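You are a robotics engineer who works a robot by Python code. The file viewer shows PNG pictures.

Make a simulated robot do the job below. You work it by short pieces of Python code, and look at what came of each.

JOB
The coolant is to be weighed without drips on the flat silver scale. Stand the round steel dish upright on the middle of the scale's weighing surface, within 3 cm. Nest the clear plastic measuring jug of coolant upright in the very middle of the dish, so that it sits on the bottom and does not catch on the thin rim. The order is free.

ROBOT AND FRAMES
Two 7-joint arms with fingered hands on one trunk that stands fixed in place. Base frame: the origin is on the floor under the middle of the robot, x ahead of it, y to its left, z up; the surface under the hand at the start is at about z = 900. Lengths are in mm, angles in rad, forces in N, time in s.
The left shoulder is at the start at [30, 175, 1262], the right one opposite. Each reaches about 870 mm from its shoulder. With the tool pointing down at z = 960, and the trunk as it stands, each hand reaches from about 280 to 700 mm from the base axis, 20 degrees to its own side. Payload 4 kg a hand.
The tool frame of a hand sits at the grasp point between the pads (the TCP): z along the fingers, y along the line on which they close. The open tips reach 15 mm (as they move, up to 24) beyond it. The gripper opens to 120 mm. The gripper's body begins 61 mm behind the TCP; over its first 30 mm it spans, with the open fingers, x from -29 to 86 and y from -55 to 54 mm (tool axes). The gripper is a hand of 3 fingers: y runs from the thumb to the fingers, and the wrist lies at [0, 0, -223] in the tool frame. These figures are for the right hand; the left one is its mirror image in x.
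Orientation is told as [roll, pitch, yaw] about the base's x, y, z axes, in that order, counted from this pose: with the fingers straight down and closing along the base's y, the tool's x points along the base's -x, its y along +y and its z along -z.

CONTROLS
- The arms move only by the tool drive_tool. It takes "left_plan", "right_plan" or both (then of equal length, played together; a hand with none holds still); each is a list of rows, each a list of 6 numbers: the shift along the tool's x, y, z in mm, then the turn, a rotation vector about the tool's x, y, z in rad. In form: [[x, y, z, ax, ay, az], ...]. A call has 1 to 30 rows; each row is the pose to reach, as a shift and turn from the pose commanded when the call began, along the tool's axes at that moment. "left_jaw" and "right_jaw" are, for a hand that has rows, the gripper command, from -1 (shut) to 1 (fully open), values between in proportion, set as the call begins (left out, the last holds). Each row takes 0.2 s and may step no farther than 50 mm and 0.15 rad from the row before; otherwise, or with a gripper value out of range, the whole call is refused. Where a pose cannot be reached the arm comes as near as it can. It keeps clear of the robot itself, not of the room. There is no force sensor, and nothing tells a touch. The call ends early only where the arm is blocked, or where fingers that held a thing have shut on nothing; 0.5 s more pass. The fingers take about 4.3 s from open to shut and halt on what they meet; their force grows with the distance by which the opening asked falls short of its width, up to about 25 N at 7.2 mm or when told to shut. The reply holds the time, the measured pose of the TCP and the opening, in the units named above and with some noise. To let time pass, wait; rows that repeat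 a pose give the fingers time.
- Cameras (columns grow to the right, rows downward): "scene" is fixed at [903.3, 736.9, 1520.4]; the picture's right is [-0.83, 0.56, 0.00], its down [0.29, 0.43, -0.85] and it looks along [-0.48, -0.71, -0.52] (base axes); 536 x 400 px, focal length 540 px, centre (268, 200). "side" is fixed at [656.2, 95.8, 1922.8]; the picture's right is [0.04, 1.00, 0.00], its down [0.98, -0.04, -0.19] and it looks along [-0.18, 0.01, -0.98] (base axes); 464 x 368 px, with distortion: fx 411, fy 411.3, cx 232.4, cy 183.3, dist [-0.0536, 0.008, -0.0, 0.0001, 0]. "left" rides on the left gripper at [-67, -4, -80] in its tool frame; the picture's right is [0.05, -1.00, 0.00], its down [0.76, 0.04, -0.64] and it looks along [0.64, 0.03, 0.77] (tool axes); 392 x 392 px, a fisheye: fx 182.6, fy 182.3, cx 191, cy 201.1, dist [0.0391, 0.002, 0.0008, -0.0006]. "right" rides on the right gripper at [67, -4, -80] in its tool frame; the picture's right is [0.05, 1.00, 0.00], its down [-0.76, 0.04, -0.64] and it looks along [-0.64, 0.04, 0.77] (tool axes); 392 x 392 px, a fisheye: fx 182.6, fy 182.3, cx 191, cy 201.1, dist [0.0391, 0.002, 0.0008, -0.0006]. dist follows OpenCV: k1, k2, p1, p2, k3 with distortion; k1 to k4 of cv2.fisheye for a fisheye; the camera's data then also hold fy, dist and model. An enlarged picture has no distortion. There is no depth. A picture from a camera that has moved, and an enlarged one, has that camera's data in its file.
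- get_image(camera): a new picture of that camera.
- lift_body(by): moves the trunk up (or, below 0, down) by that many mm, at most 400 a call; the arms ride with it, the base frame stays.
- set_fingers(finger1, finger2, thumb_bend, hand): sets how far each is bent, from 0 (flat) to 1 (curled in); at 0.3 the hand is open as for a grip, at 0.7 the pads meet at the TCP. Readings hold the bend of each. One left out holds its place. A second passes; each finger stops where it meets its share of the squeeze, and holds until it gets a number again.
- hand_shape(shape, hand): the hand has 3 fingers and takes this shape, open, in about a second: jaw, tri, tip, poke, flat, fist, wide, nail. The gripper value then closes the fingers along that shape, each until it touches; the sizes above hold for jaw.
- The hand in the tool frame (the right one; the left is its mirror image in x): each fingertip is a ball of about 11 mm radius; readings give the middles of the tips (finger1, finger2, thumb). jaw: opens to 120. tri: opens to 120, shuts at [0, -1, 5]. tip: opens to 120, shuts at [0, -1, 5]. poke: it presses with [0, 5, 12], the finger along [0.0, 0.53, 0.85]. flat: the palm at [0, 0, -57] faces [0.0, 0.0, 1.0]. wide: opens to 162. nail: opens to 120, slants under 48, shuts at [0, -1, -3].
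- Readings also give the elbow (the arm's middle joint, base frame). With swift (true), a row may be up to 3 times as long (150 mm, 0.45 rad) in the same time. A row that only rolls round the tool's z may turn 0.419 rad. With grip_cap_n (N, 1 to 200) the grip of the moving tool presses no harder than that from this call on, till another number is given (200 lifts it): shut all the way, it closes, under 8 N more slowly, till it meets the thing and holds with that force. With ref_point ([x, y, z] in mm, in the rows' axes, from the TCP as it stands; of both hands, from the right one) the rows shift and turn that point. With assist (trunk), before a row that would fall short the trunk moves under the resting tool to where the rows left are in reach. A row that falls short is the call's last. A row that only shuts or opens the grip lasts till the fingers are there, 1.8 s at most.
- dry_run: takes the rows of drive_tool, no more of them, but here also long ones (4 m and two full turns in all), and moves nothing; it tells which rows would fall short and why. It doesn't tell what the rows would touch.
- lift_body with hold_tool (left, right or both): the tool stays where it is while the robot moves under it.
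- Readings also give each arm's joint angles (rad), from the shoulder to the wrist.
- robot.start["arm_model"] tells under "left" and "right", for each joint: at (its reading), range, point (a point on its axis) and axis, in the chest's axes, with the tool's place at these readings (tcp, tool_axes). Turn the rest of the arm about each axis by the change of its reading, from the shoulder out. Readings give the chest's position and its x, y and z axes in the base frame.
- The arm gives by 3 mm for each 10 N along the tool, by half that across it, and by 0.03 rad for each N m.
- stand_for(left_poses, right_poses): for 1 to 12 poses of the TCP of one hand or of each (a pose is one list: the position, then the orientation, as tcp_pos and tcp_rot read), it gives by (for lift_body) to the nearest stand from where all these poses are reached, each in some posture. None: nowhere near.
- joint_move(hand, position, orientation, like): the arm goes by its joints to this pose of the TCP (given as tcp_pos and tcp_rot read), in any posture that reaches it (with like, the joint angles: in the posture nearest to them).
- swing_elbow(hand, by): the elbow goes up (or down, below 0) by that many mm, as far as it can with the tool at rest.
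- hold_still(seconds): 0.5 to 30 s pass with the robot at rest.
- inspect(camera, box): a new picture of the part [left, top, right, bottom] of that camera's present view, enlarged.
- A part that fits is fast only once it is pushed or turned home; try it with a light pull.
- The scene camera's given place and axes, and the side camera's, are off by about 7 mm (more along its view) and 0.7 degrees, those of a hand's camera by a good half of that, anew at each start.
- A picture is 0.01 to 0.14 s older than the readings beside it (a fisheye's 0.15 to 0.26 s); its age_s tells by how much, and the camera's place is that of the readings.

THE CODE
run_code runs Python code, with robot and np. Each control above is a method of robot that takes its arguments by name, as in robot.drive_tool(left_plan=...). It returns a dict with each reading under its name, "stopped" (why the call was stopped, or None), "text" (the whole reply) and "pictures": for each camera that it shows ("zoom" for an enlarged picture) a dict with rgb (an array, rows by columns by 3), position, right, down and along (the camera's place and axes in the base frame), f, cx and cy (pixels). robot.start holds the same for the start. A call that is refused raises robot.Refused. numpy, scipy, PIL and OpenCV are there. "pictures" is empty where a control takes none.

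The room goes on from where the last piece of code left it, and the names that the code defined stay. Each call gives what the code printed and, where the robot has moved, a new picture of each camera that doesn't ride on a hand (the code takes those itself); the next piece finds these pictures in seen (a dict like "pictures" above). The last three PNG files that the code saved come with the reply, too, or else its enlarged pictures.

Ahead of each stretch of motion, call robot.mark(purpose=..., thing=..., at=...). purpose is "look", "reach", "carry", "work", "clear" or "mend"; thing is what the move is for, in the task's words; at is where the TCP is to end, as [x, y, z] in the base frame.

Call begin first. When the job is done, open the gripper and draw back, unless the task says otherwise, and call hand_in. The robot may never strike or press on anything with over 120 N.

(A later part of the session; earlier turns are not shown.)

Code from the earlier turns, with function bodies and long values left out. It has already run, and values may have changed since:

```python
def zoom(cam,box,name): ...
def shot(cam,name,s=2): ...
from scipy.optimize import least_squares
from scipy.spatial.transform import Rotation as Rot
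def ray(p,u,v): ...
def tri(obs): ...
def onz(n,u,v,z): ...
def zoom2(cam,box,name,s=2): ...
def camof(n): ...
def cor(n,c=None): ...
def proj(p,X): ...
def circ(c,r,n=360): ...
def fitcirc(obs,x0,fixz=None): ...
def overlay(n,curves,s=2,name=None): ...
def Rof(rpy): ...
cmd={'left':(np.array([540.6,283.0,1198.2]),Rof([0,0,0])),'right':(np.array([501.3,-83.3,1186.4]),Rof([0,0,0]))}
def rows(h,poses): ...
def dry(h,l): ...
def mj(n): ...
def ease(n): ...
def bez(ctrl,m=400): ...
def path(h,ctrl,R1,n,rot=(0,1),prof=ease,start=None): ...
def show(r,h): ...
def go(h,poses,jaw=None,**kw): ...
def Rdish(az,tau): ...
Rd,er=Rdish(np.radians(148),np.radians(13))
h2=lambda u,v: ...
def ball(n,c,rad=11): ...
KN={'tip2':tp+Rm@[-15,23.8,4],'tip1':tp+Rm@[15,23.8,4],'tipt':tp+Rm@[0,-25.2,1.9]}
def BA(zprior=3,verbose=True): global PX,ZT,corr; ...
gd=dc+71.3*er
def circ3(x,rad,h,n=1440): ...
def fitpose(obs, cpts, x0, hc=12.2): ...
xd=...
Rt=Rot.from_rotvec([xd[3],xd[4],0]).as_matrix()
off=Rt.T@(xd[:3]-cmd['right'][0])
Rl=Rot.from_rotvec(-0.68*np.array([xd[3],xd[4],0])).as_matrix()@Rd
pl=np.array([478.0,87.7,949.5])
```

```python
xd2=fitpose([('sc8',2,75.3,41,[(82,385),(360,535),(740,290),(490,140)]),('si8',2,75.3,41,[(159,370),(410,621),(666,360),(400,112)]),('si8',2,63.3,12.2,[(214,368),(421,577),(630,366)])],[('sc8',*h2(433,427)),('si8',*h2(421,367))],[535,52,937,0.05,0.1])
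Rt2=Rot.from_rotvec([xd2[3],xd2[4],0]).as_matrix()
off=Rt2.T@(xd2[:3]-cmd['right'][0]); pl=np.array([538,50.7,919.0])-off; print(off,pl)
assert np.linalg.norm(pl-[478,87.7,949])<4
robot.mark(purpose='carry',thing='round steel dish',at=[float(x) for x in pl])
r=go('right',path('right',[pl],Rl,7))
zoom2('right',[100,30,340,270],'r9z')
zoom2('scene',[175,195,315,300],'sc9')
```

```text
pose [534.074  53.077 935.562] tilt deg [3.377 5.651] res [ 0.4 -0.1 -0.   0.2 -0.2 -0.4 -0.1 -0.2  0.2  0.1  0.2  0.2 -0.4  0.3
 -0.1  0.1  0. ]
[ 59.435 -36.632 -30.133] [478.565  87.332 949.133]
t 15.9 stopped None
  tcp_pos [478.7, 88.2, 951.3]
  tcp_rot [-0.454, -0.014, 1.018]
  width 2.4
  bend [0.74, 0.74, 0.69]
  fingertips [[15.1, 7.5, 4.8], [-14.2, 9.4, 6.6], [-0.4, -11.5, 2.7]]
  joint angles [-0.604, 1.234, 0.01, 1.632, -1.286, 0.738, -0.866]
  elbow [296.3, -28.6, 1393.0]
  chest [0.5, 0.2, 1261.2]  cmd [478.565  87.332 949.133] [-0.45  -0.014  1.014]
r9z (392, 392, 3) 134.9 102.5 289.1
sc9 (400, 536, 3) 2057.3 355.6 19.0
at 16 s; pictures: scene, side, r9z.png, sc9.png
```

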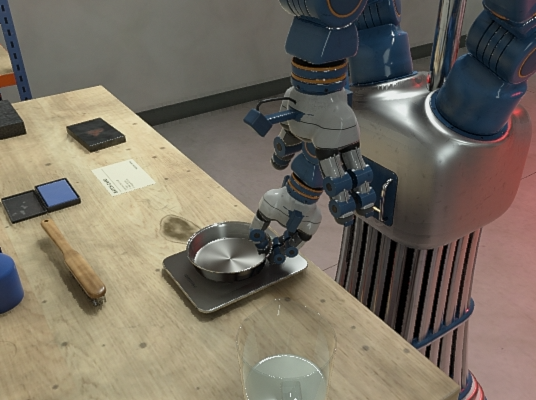

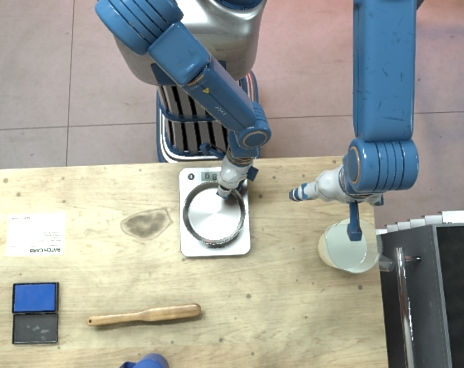

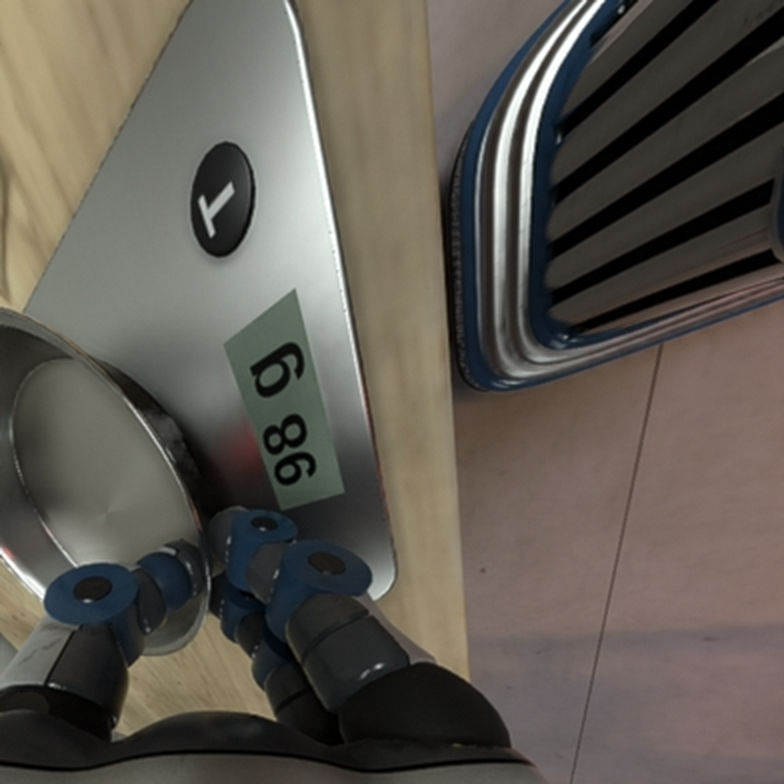

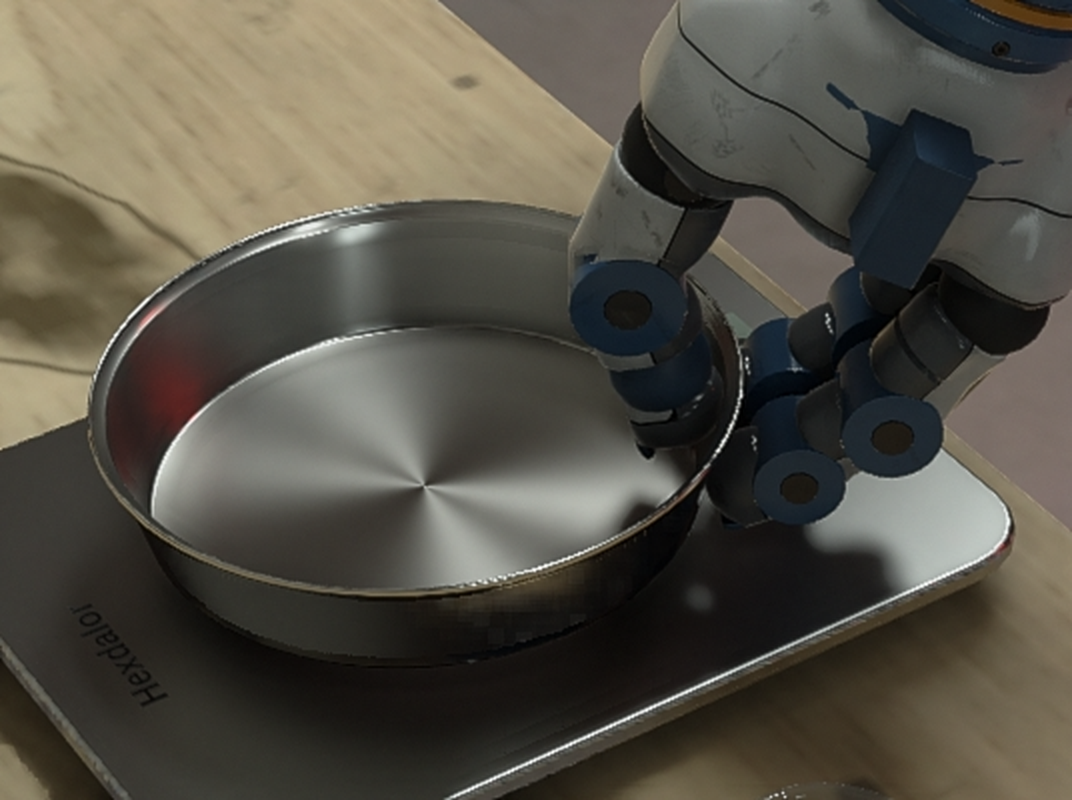

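```python
park=np.array([470,-190,1090.])
robot.mark(purpose='clear',thing='round steel dish',at=[float(x) for x in park])
r=go('right',[cmd['right']],jaw=-0.66)
assert r['right_width']>15
up=np.array([0,0,1.])*np.cos(0.38)+er*np.sin(0.38)
pp=path('right',[pl+90*up,pl+150*up,park],Rof([0,0,1.1]),14,rot=(0.12,1))
r=go('right',pp,jaw=0.4)
zoom2('scene',[165,205,315,317],'sc10')
zoom2('side',[165,165,275,260],'si10')
zoom2('right',[130,170,250,290],'r10z')
```

```text
t 17.2 stopped None
  tcp_pos [477.3, 86.8, 950.7]
  tcp_rot [-0.452, -0.015, 1.018]
  width 20.0
  bend [0.64, 0.64, 0.64]
  fingertips [[15.2, 20.2, 3.7], [-15.2, 20.4, 4.7], [-0.9, -22.6, 3.4]]
  joint angles [-0.602, 1.236, 0.01, 1.632, -1.286, 0.738, -0.866]
  elbow [296.3, -28.6, 1393.0]
  chest [0.2, 0.1, 1261.2]  cmd [478.565  87.332 949.133] [-0.45  -0.014  1.014]
t 20.5 stopped None
  tcp_pos [469.8, -191.6, 1090.0]
  tcp_rot [-0.003, 0.002, 1.102]
  width 84.9
  bend [0.42, 0.42, 0.41]
  fingertips [[15.5, 52.1, 4.8], [-15.2, 52.1, 5.4], [0.0, -54.0, 4.5]]
  joint angles [0.222, 0.586, 0.298, 1.852, -0.703, 0.869, -2.14]
  elbow [239.6, -297.7, 1492.8]
  chest [0.3, 0.1, 1261.2]  cmd [ 470. -190. 1090.] [0.  0.  1.1]
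sc10 (400, 536, 3) 1928.7 368.0 -17.9
si10 (374, 464, 3) 1614.0 280.9 71.8
r10z (392, 392, 3) 535.1 199.2 97.9
at 20 s; pictures: scene, side, sc10.png, si10.png, r10z.png
```

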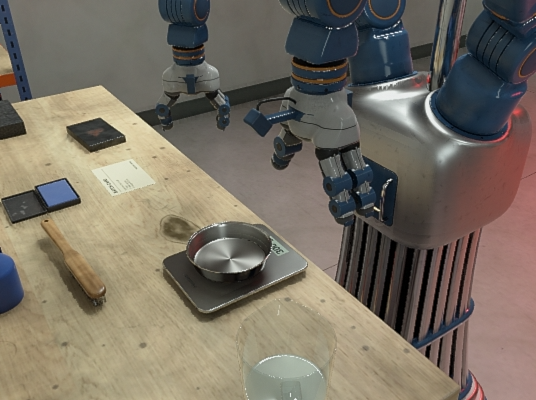

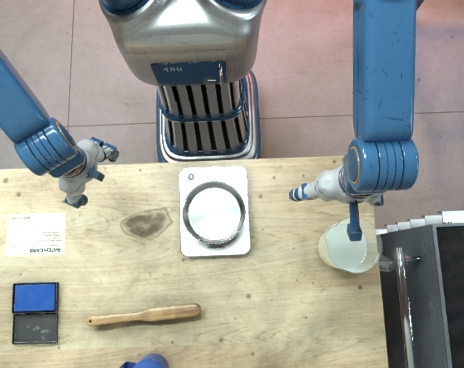

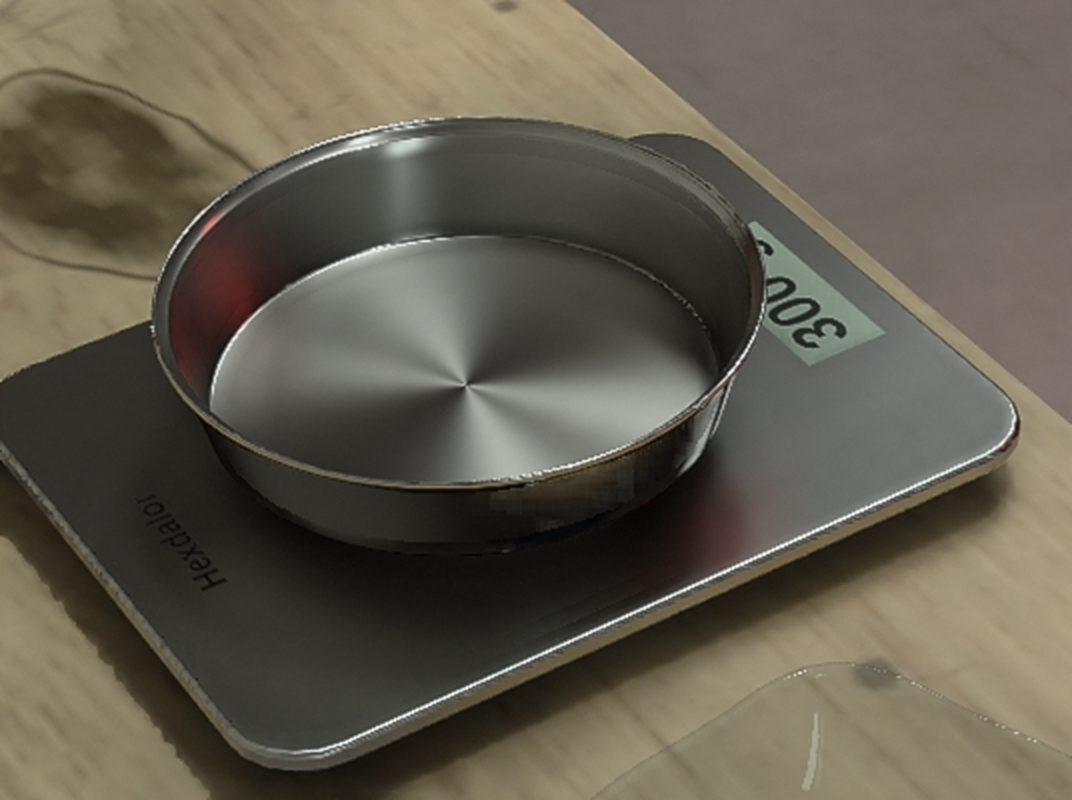

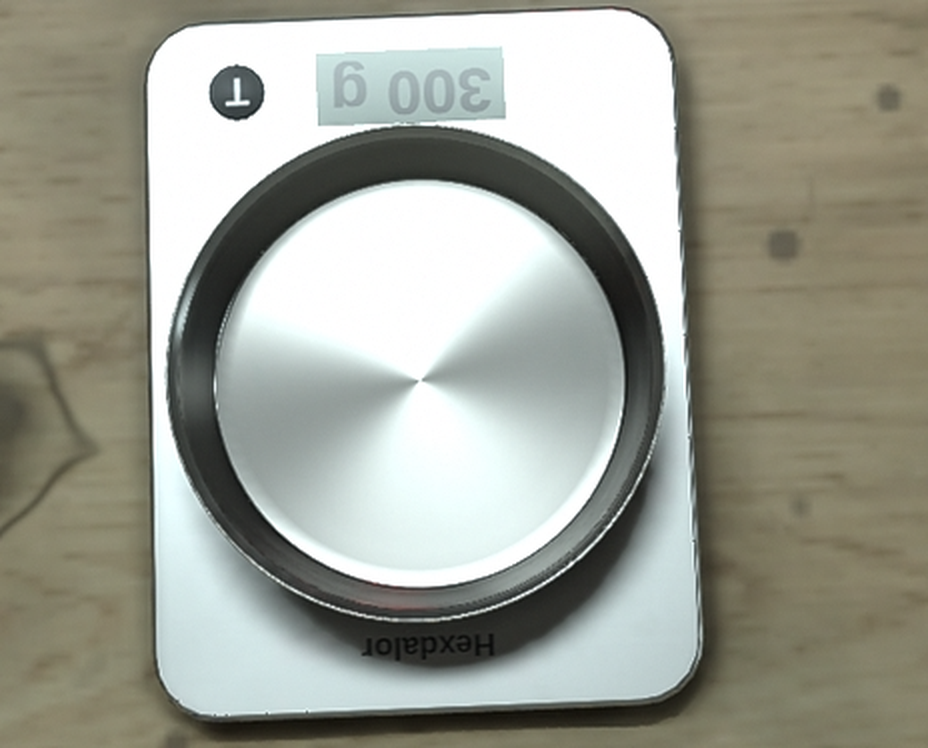

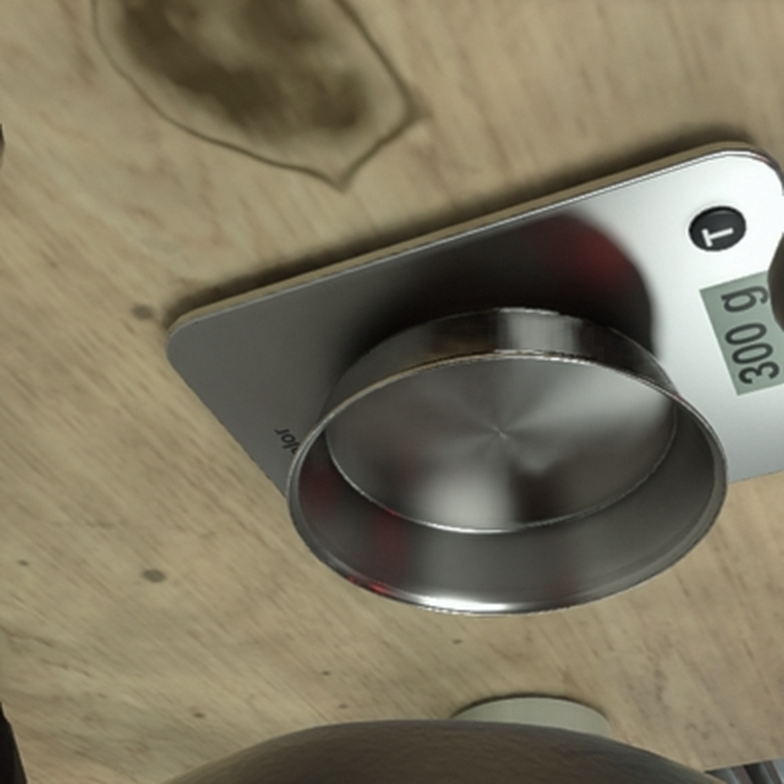

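```python
xd3=fitpose([('sc10',2,75.3,41,[(151,325),(440,492),(768,290),(480,117)]),('si10',2,75.3,41,[(166,375),(417,622),(666,370),(415,125)]),('si10',2,63.3,12.2,[(214,382),(421,587),(626,380),(420,180)])],[('sc10',*h2(466,385)),('si10',*h2(420,381)),('r10z',*h2(501,433))],[538,52,919,0.0,0.0])
print('scale edges',[onz(cor('si10'),*h2(u,v),919.4).round(1) for u,v in [(145,100),(155,650),(677,80),(702,640),(400,13),(430,709)]])
zoom2('side',[305,205,405,285],'si_jug3',1); zoom2('left',[60,5,195,120],'l_jug3')
jrim=fitcirc([('sc_jug',1,[(87,205),(425,205),(255,329),(140,295),(370,298),(390,128)]),('si_jug',1,[(359,190),(240,313),(160,294),(300,85),(325,276)]),('r_jug',2,[(654,420),(243,560),(315,600),(590,379)]),('l_jug',2,[(565,200),(476,310),(645,567),(520,485)])],[630,352,1045,60])
jliq=fitcirc([('sc_jug',1,[(250,247),(119,360),(391,365)]),('si_jug',1,[(286,195),(79,190),(185,297)]),('r_jug',2,[(335,281),(392,320),(190,460),(215,320)]),('l_jug',2,[(640,310),(574,400),(742,450),(680,534)])],[630,352,963,53])
print('bar',tri([(cor('si_jug'),436,199),(cor('l_jug'),*h2(483,445))]),'cab',tri([(cor('si0'),*h2(873,452)),(cor('l_jug'),*h2(370,528))]))
def Rside(az,phi): return Rof([0,-(np.pi/2-np.radians(phi)),np.radians(az)])
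Rj=Rside(12,10); jc=np.array([jrim[0],jrim[1],983.])
gj=jc-Rj@[0,4,14.5]; prej=jc-Rj@[0,0,98]
ppj=path('left',[[490,300,1100],prej-55*Rj[:,2],prej],Rj,18)
hp=np.array([[x,y,z] for x in(-32,0,32) for y in(-104,-70,70,104) for z in(-40,1)]+[[x,y,-57] for x in(-32,32) for y in(-50,0,50)]+[[-86,y,z] for y in(-18,12) for z in(-70,-100)]+[[48,0,-70],[48,0,-105]])
for p,R in ppj:
    W=hp@R.T+p; rr=np.hypot(W[:,0]-jc[0],W[:,1]-jc[1]); d=np.hypot(np.maximum(rr-71,0),np.maximum(W[:,2]-1046,0)); print(p.round(),d.min().round(),W[:,2].min().round())
Rp=Rside(-25,10); pj=np.array([xd3[0],xd3[1],983+31])-Rp@[0,4,14.5]
print(robot.dry_run(left_plan=rows('left',ppj+[(gj,Rj),(gj+[0,0,90],Rj),(pj+[0,0,60],Rp),(pj,Rp),(pj-110*Rp[:,2],Rp)]))['text'])
```

```text
pose [537.597  50.653 917.776] tilt deg [-0.942  0.031] res [ 0.2 -0.1 -0.1  0.3 -0.2 -0.4 -0.3 -0.2  0.2 -0.2  0.5 -0.1  0.1 -0.1
  0.   0.  -0.2  0.  -0.3  0.3  0.2]
scale edges [array([443.2, -34. , 919.4]), array([616.1, -33.6, 919.4]), array([443.7, 135.2, 919.4]), array([619.8, 134.7, 919.4]), array([418.2,  47.9, 919.4]), array([637.4,  50.4, 919.4])]
si_jug3 (374, 464, 3) 1869.7 -331.0 -96.6
l_jug3 (392, 392, 3) 180.0 385.7 385.7
fit [ 629.784  352.438 1044.576   59.547] res [ 0.897  0.335  0.392  1.214  0.257  0.761  0.499 -0.86   1.324 -1.425
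 -0.368  1.118 -0.571  0.422 -0.051 -0.875 -0.695 -1.127 -0.031]
fit [629.767 352.567 962.21   52.   ] res [-0.802 -0.559  0.087  0.242  0.565  1.128 -0.093 -0.092 -0.457 -1.367
 -0.528  0.016  1.027  0.253]
bar (array([637.646, 506.315, 897.73 ]), array([0.793, 0.793])) cab (array([593.038, 571.82 , 967.174]), array([0.165, 0.165]))
[ 540.  283. 1197.] 150.0 1195.0
[ 538.  284. 1192.] 147.0 1189.0
[ 534.  285. 1185.] 141.0 1180.0
[ 529.  287. 1174.] 132.0 1167.0
[ 524.  290. 1162.] 122.0 1151.0
[ 518.  292. 1147.] 111.0 1132.0
[ 512.  296. 1130.] 100.0 1112.0
[ 507.  299. 1112.] 90.0 1090.0
[ 502.  304. 1093.] 81.0 1068.0
[ 500.  308. 1074.] 72.0 1046.0
[ 499.  312. 1055.] 65.0 1026.0
[ 501.  317. 1038.] 61.0 1007.0
[ 506.  322. 1023.] 58.0 991.0
[ 513.  326. 1012.] 55.0 980.0
[ 522.  329. 1005.] 51.0 973.0
[ 529.  331. 1002.] 47.0 970.0
[ 534.  332. 1000.] 44.0 966.0
[ 535.  332. 1000.] 43.0 965.0
every row is in reach
left fingertips at the last pose, as now bent (base frame): [[462.0, 160.0, 1050.0], [458.0, 162.0, 1020.0], [398.0, 32.0, 1035.0]]
at 20 s; pictures: scene, side, si_jug3.png, l_jug3.png
```

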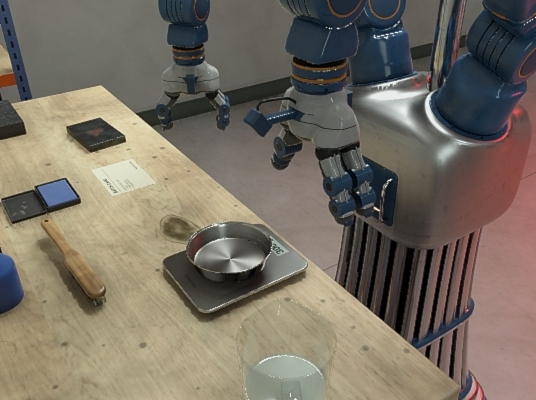

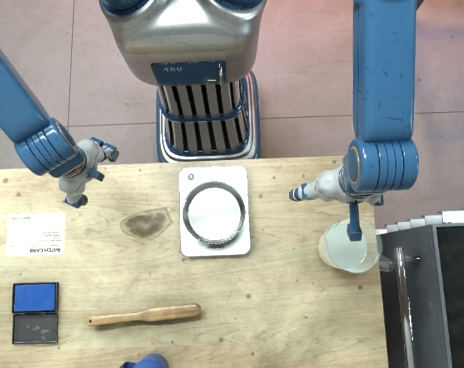

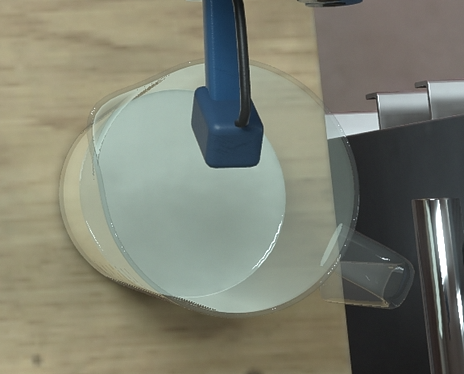

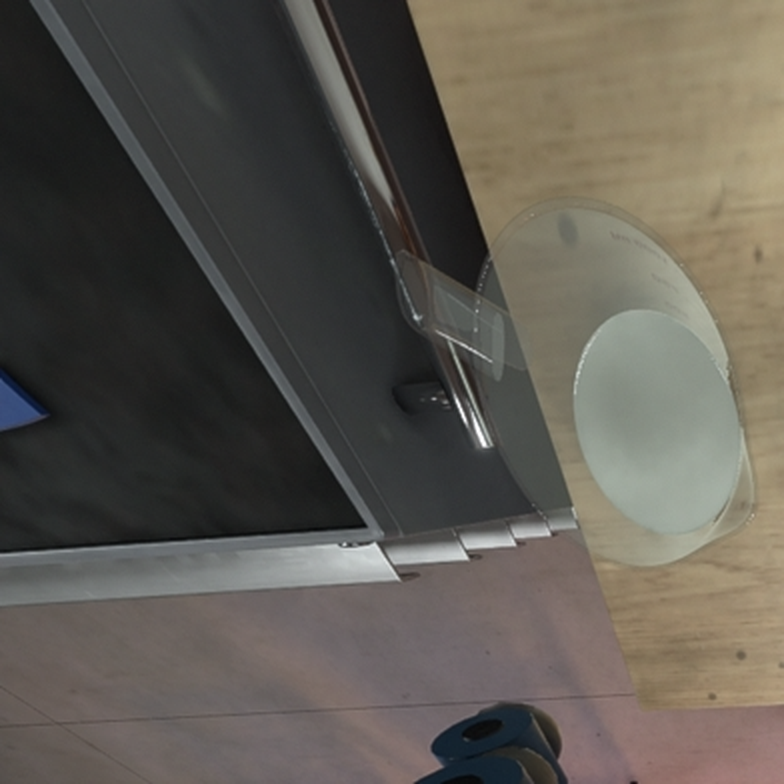

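```python
robot.mark(purpose='reach',thing='clear plastic measuring jug of coolant',at=[float(x) for x in gj])
r=robot.hand_shape(shape='wide',hand='left'); show(r,'left')
r=go('left',ppj)
shot('left','l11')
zoom2('side',[290,180,410,285],'si11')
zoom2('scene',[220,250,420,400],'sc11')
```

```text
t 21.4 stopped None
  tcp_pos [540.0, 282.8, 1197.5]
  tcp_rot [-0.001, -0.001, 0.0]
  width 161.1
  bend [0.0, 0.0, 0.0]
  fingertips [[-14.7, 89.1, -6.7], [14.8, 88.8, -7.3], [-0.1, -91.2, -11.9]]
  joint angles [0.012, 0.583, -0.126, 1.342, -0.3, 1.196, 1.564]
  elbow [244.5, 268.3, 1498.4]
  chest [0.3, 0.1, 1261.2]  cmd [ 540.6  283.  1198.2] [0. 0. 0.]
t 25.3 stopped None
  tcp_pos [537.2, 332.2, 999.5]
  tcp_rot [0.003, -1.4, 0.204]
  width 161.9
  bend [0.0, 0.0, 0.0]
  fingertips [[-14.6, 88.3, -6.5], [14.3, 88.7, -6.7], [-0.1, -91.2, -11.9]]
  joint angles [-0.108, 1.283, -0.721, 2.091, 0.031, -1.574, 1.92]
  elbow [355.6, 189.1, 1328.5]
  chest [0.2, -0.1, 1259.8]  cmd [ 535.382  332.372 1000.018] [ 0.    -1.396  0.209]
si11 (374, 464, 3) 1444.9 -185.7 11.6
sc11 (400, 536, 3) 1440.1 129.3 -133.3
at 25 s; pictures: scene, side, l11.png, si11.png, sc11.png
```

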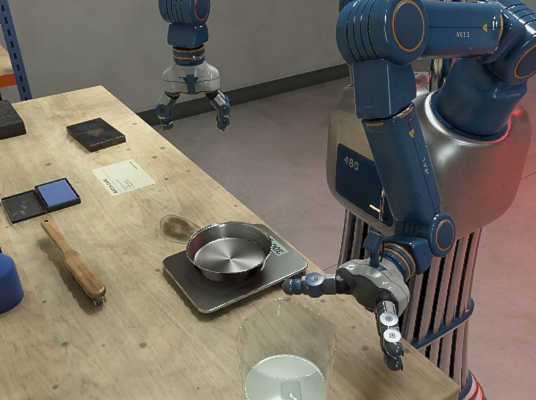

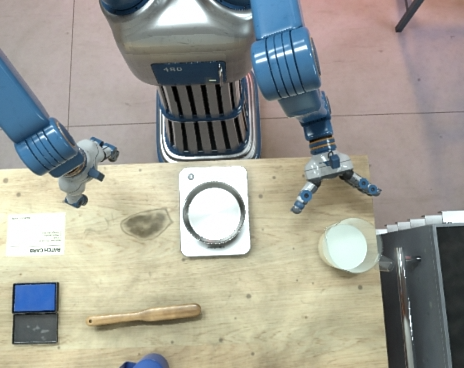

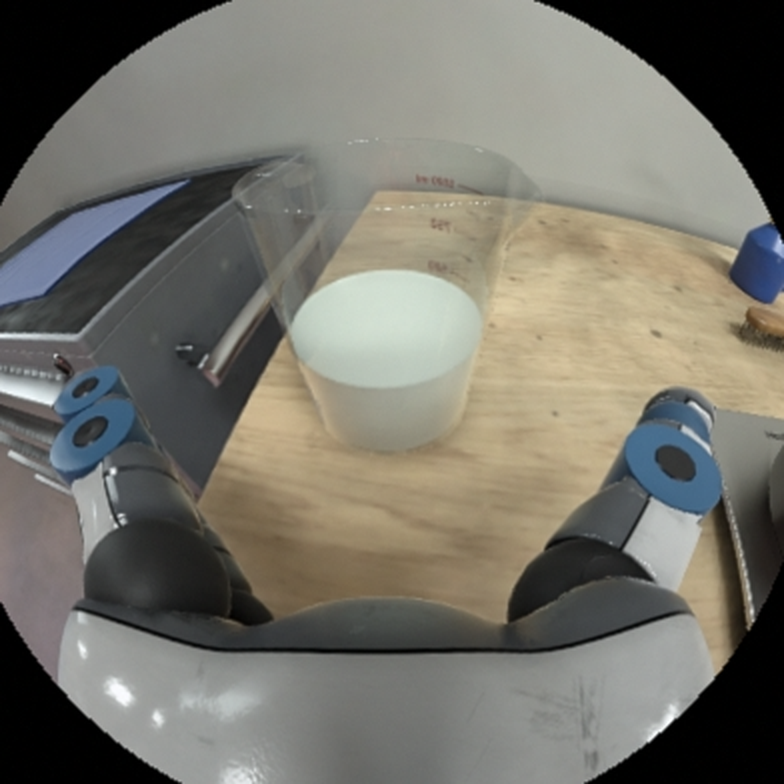

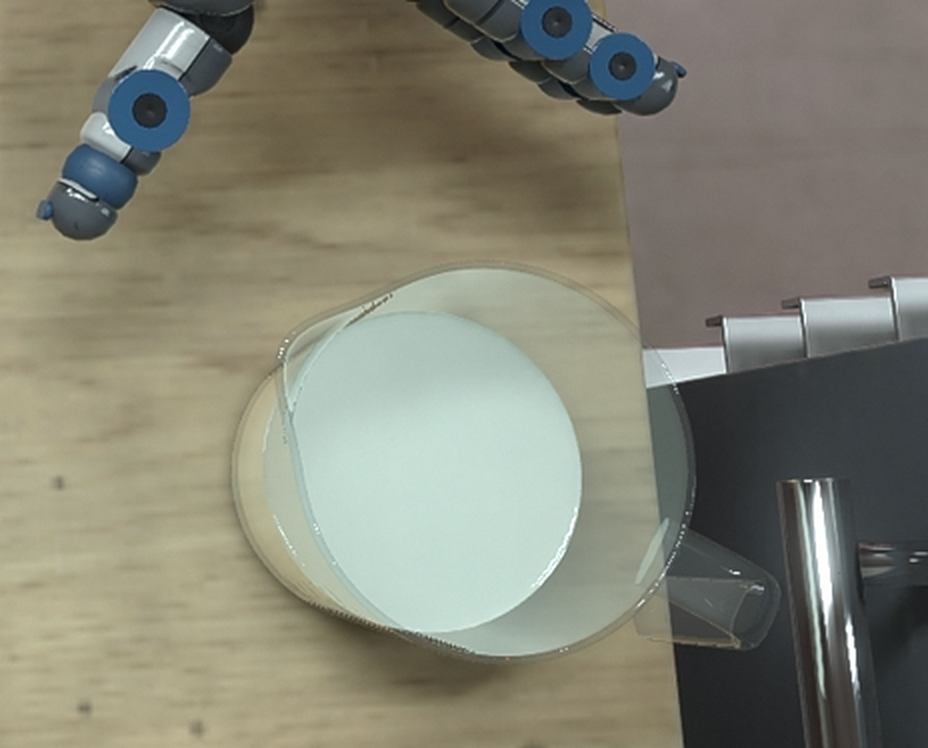

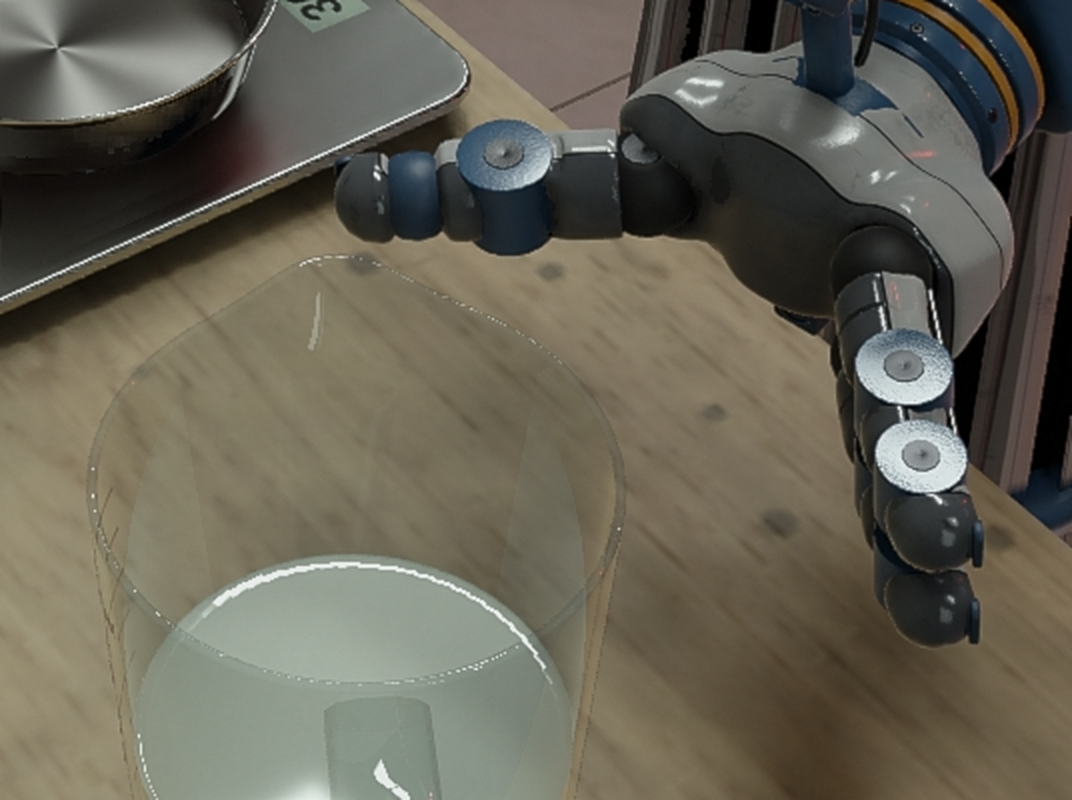

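```python
tp=np.array(r['left_tcp_pos']);Rm=Rof(r['left_tcp_rot'])
KN.update({k:tp+Rm@np.array(t) for k,t in zip(['ltip1','ltip2','ltipt'],r['left_fingertips'])})
print('thumb',tri([(cor('si11'),*h2(82,205)),(cor('sc11'),*h2(379,197))]),KN['ltipt'])
print('finger',tri([(cor('si11'),*h2(643,81)),(cor('sc11'),*h2(931,526))]),KN['ltip1'])
zoom2('left',[105,55,285,235],'l11z')
overlay('l11z',[circ(jrim,jrim[3],90),circ(jliq,jliq[3],90),circ([jliq[0],jliq[1],900.5],50,90)])
overlay('si11',[circ(jrim,jrim[3],90),circ(jliq,jliq[3],90),circ([jliq[0],jliq[1],900.5],50,90),ball('si11',KN['ltipt']),ball('si11',KN['ltip1'])])
print(robot.dry_run(left_plan=rows('left',[(gj,Rj),(gj+[0,0,90],Rj),(pj+[0,0,60],Rp),(pj,Rp),(pj-110*Rp[:,2],Rp)]))['text'])
```

```text
thumb (array([ 543.438,  240.606, 1002.91 ]), array([0.427, 0.427])) [ 544.48   240.539 1001.575]
finger (array([ 513.534,  418.554, 1016.642]), array([0.444, 0.444])) [ 515.217  417.802 1015.037]
l11z (392, 392, 3) 290.8 185.3 326.8
every row is in reach
left fingertips at the last pose, as now bent (base frame): [[459.0, 180.0, 1052.0], [454.0, 183.0, 1022.0], [377.0, 21.0, 1038.0]]
at 25 s; pictures: scene, side, l11z.png, ov_l11z.png, ov_si11.png
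```

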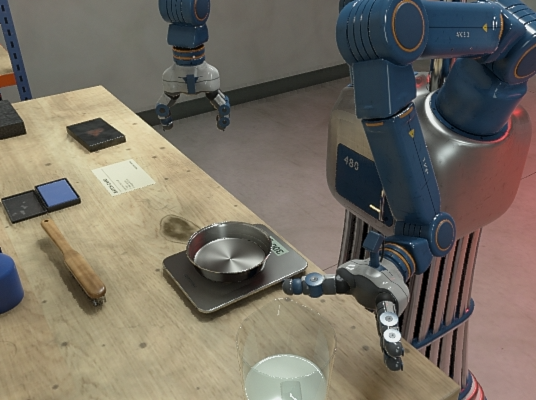

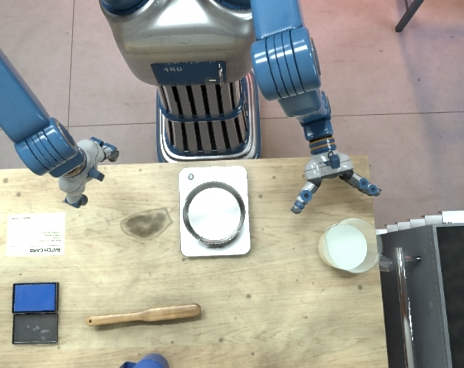

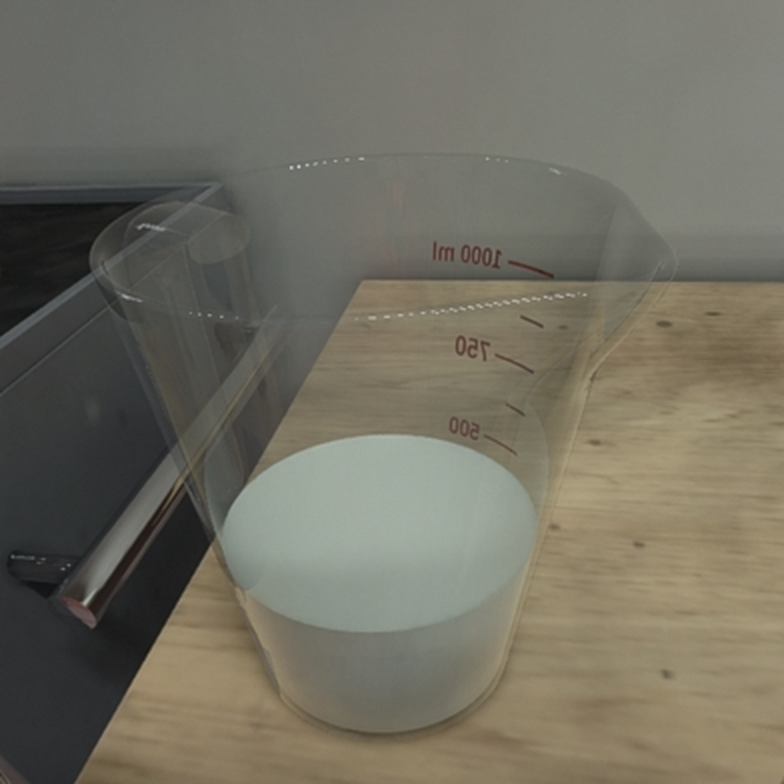

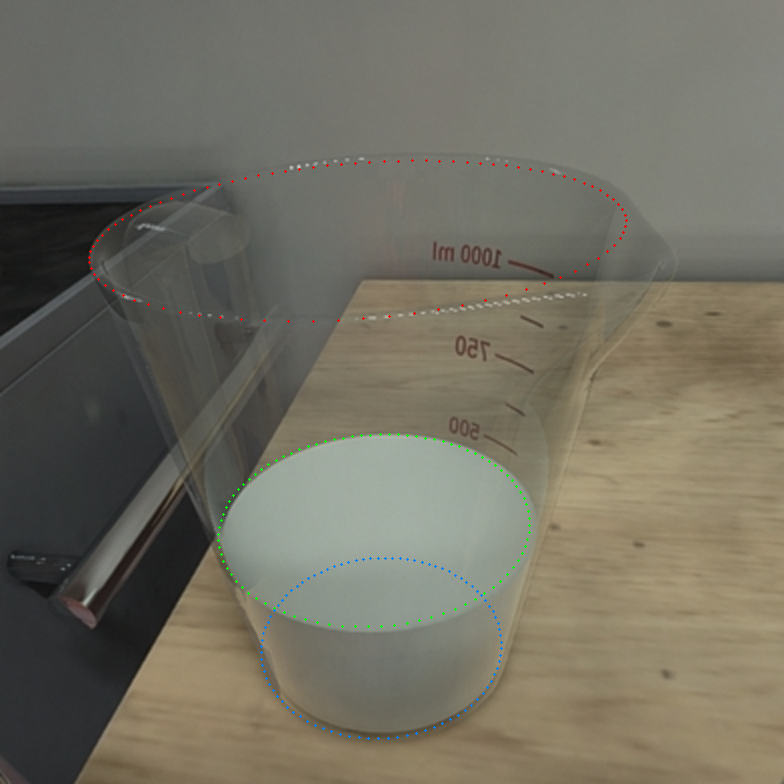

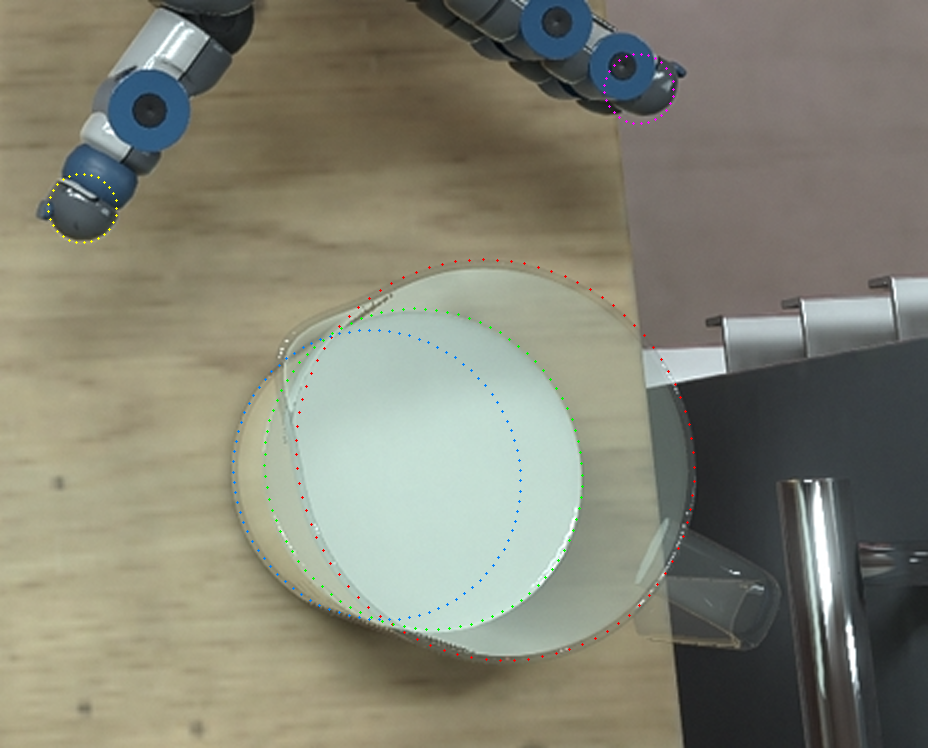

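```python
jc=np.array([630.3,351.8,982.])
gj=jc-Rj@[0,3.5,15.5]
robot.mark(purpose='reach',thing='clear plastic measuring jug of coolant',at=[float(x) for x in gj])
r=go('left',path('left',[gj],Rj,8),jaw=0.7)
zoom2('side',[290,190,410,295],'si12')
shot('left','l12')
```

```text
t 27.4 stopped None
  tcp_pos [616.7, 345.8, 984.3]
  tcp_rot [0.004, -1.4, 0.202]
  width 128.9
  bend [0.17, 0.18, 0.14]
  fingertips [[-14.7, 79.7, 1.1], [14.3, 79.2, 0.8], [-0.1, -79.8, -2.1]]
  joint angles [-0.066, 1.328, -0.707, 1.78, 0.035, -1.325, 1.908]
  elbow [360.1, 191.7, 1309.6]
  chest [0.4, 0.2, 1262.4]  cmd [616.097 345.203 984.692] [ 0.    -1.396  0.209]
si12 (374, 464, 3) 1443.8 -185.7 -23.8
at 28 s; pictures: scene, side, si12.png, l12.png
```

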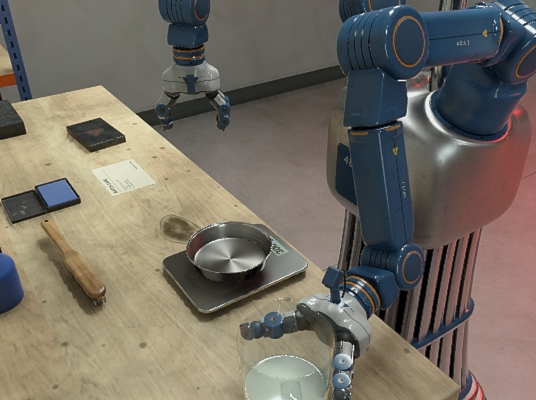

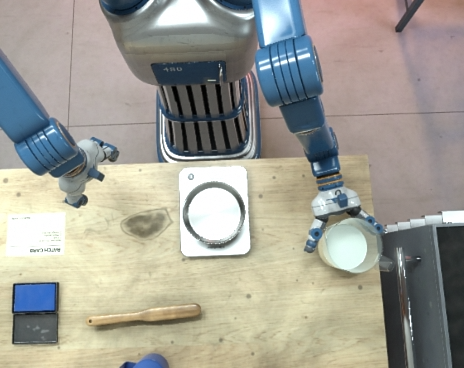

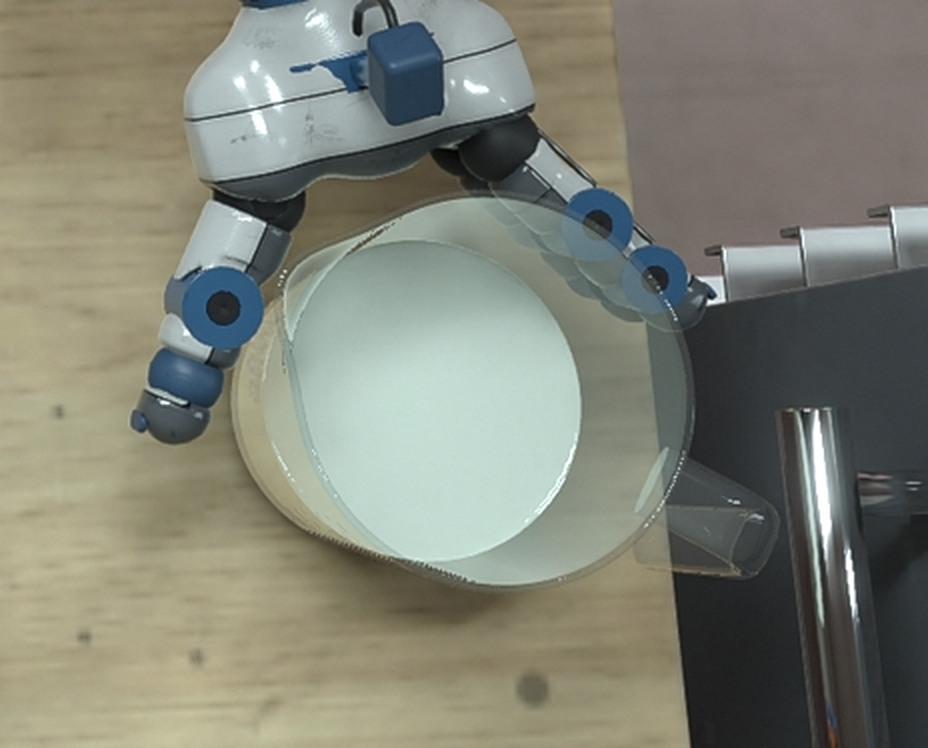

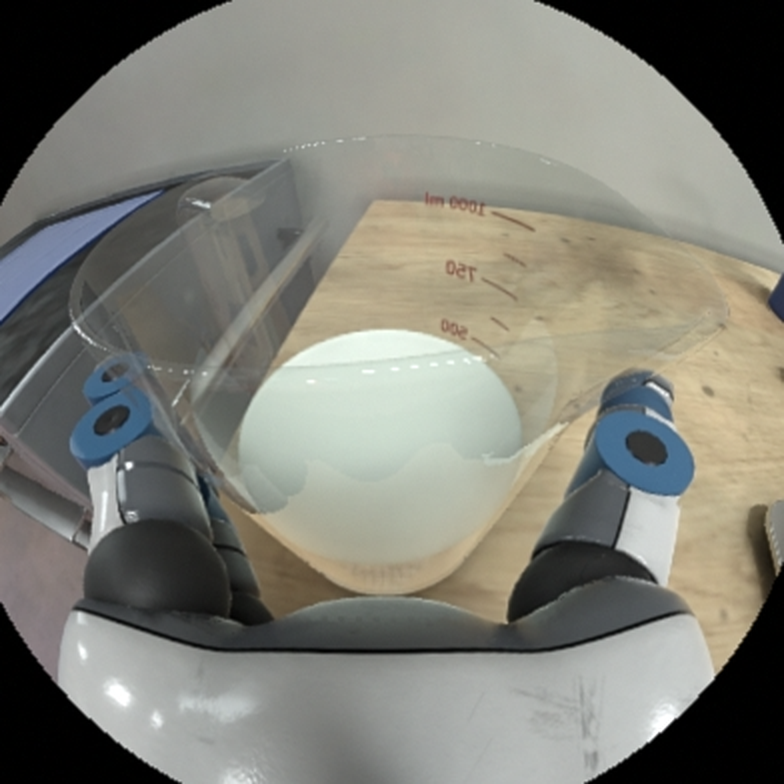

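```python
r=go('left',[cmd['left']],jaw=-1)
zoom2('side',[290,190,410,295],'si13')
overlay('si13',[circ(jrim,jrim[3],90),circ(jliq,jliq[3],90),circ([jliq[0],jliq[1],983],55,90)])
shot('left','l13')
```

```text
t 29.5 stopped None
  tcp_pos [616.7, 344.3, 985.7]
  tcp_rot [0.01, -1.404, 0.197]
  width 116.6
  bend [0.3, 0.34, 0.3]
  fingertips [[-14.8, 70.8, 3.5], [14.8, 64.7, 5.4], [0.3, -70.2, 4.6]]
  joint angles [-0.066, 1.33, -0.705, 1.78, 0.037, -1.326, 1.906]
  elbow [359.9, 194.6, 1309.6]
  chest [0.4, -0.1, 1262.4]  cmd [616.097 345.203 984.692] [ 0.    -1.396  0.209]
si13 (374, 464, 3) 1443.8 -185.7 -23.8
at 29 s; pictures: scene, side, si13.png, ov_si13.png, l13.png
```

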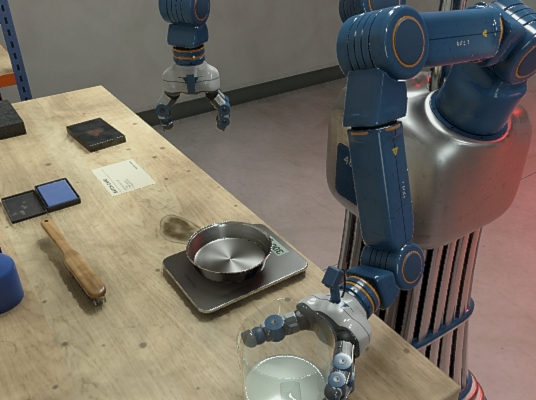

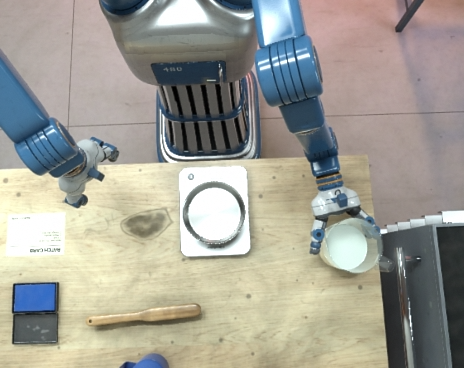

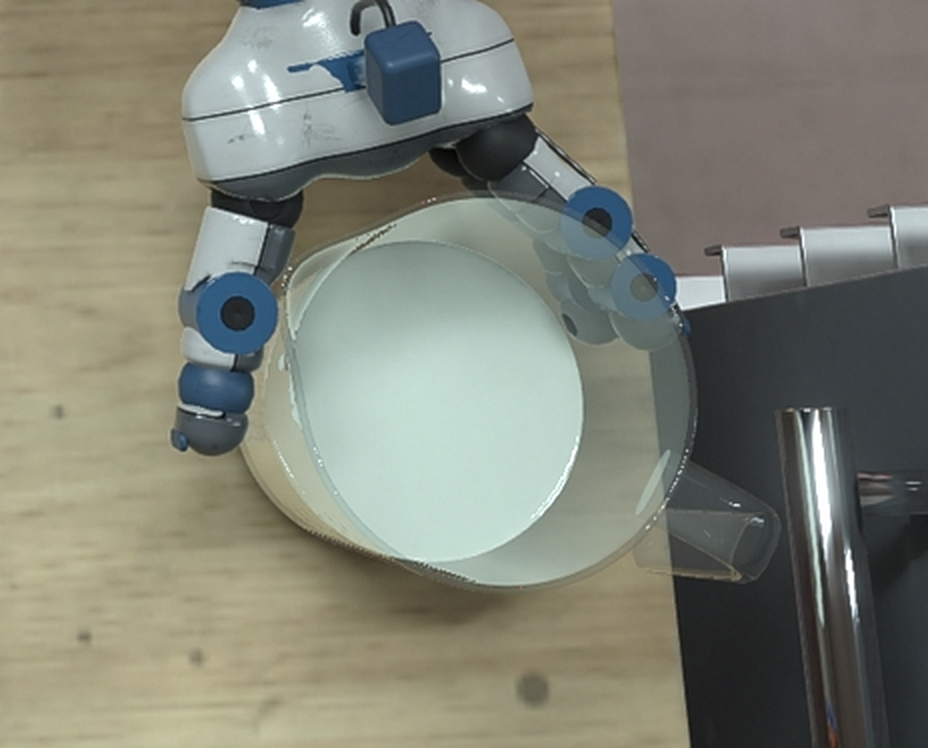

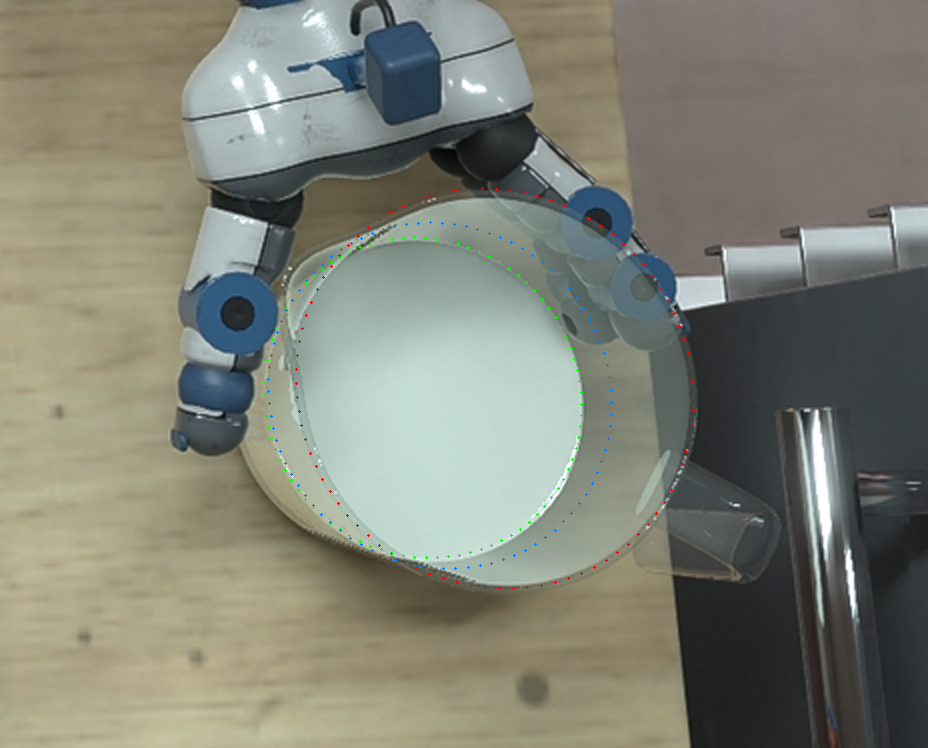

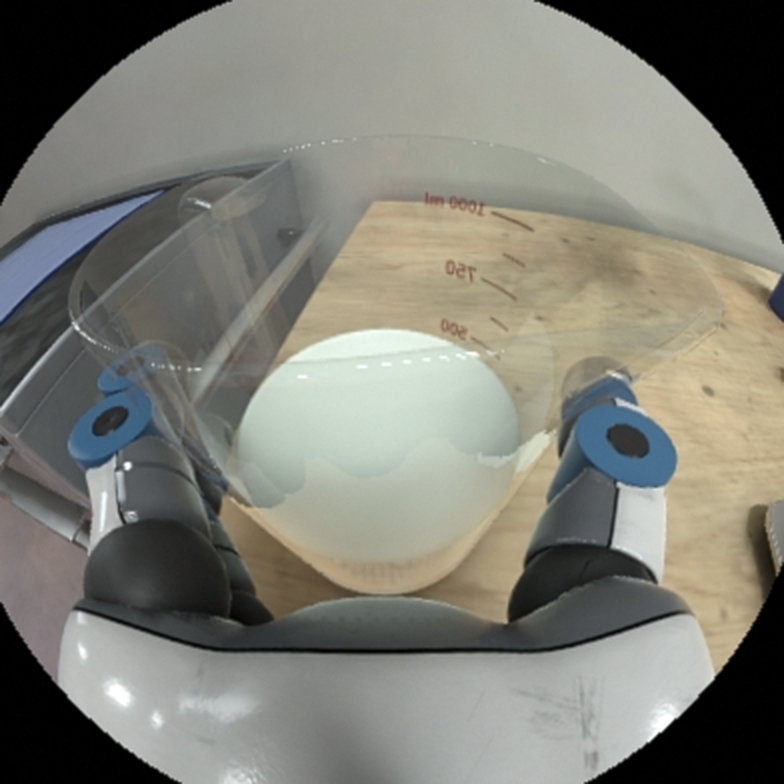

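```python
zoom2('side',[297,208,352,262],'si13a'); zoom2('left',[255,160,345,260],'l13a'); zoom2('scene',[230,290,360,400],'sc13')
```

```text
si13a (374, 464, 3) 2821.5 -403.2 -169.6
l13a (392, 392, 3) 518.5 -188.9 160.5
sc13 (400, 536, 3) 1963.8 169.8 -327.3
at 29 s; pictures: si13a.png, l13a.png, sc13.png
```

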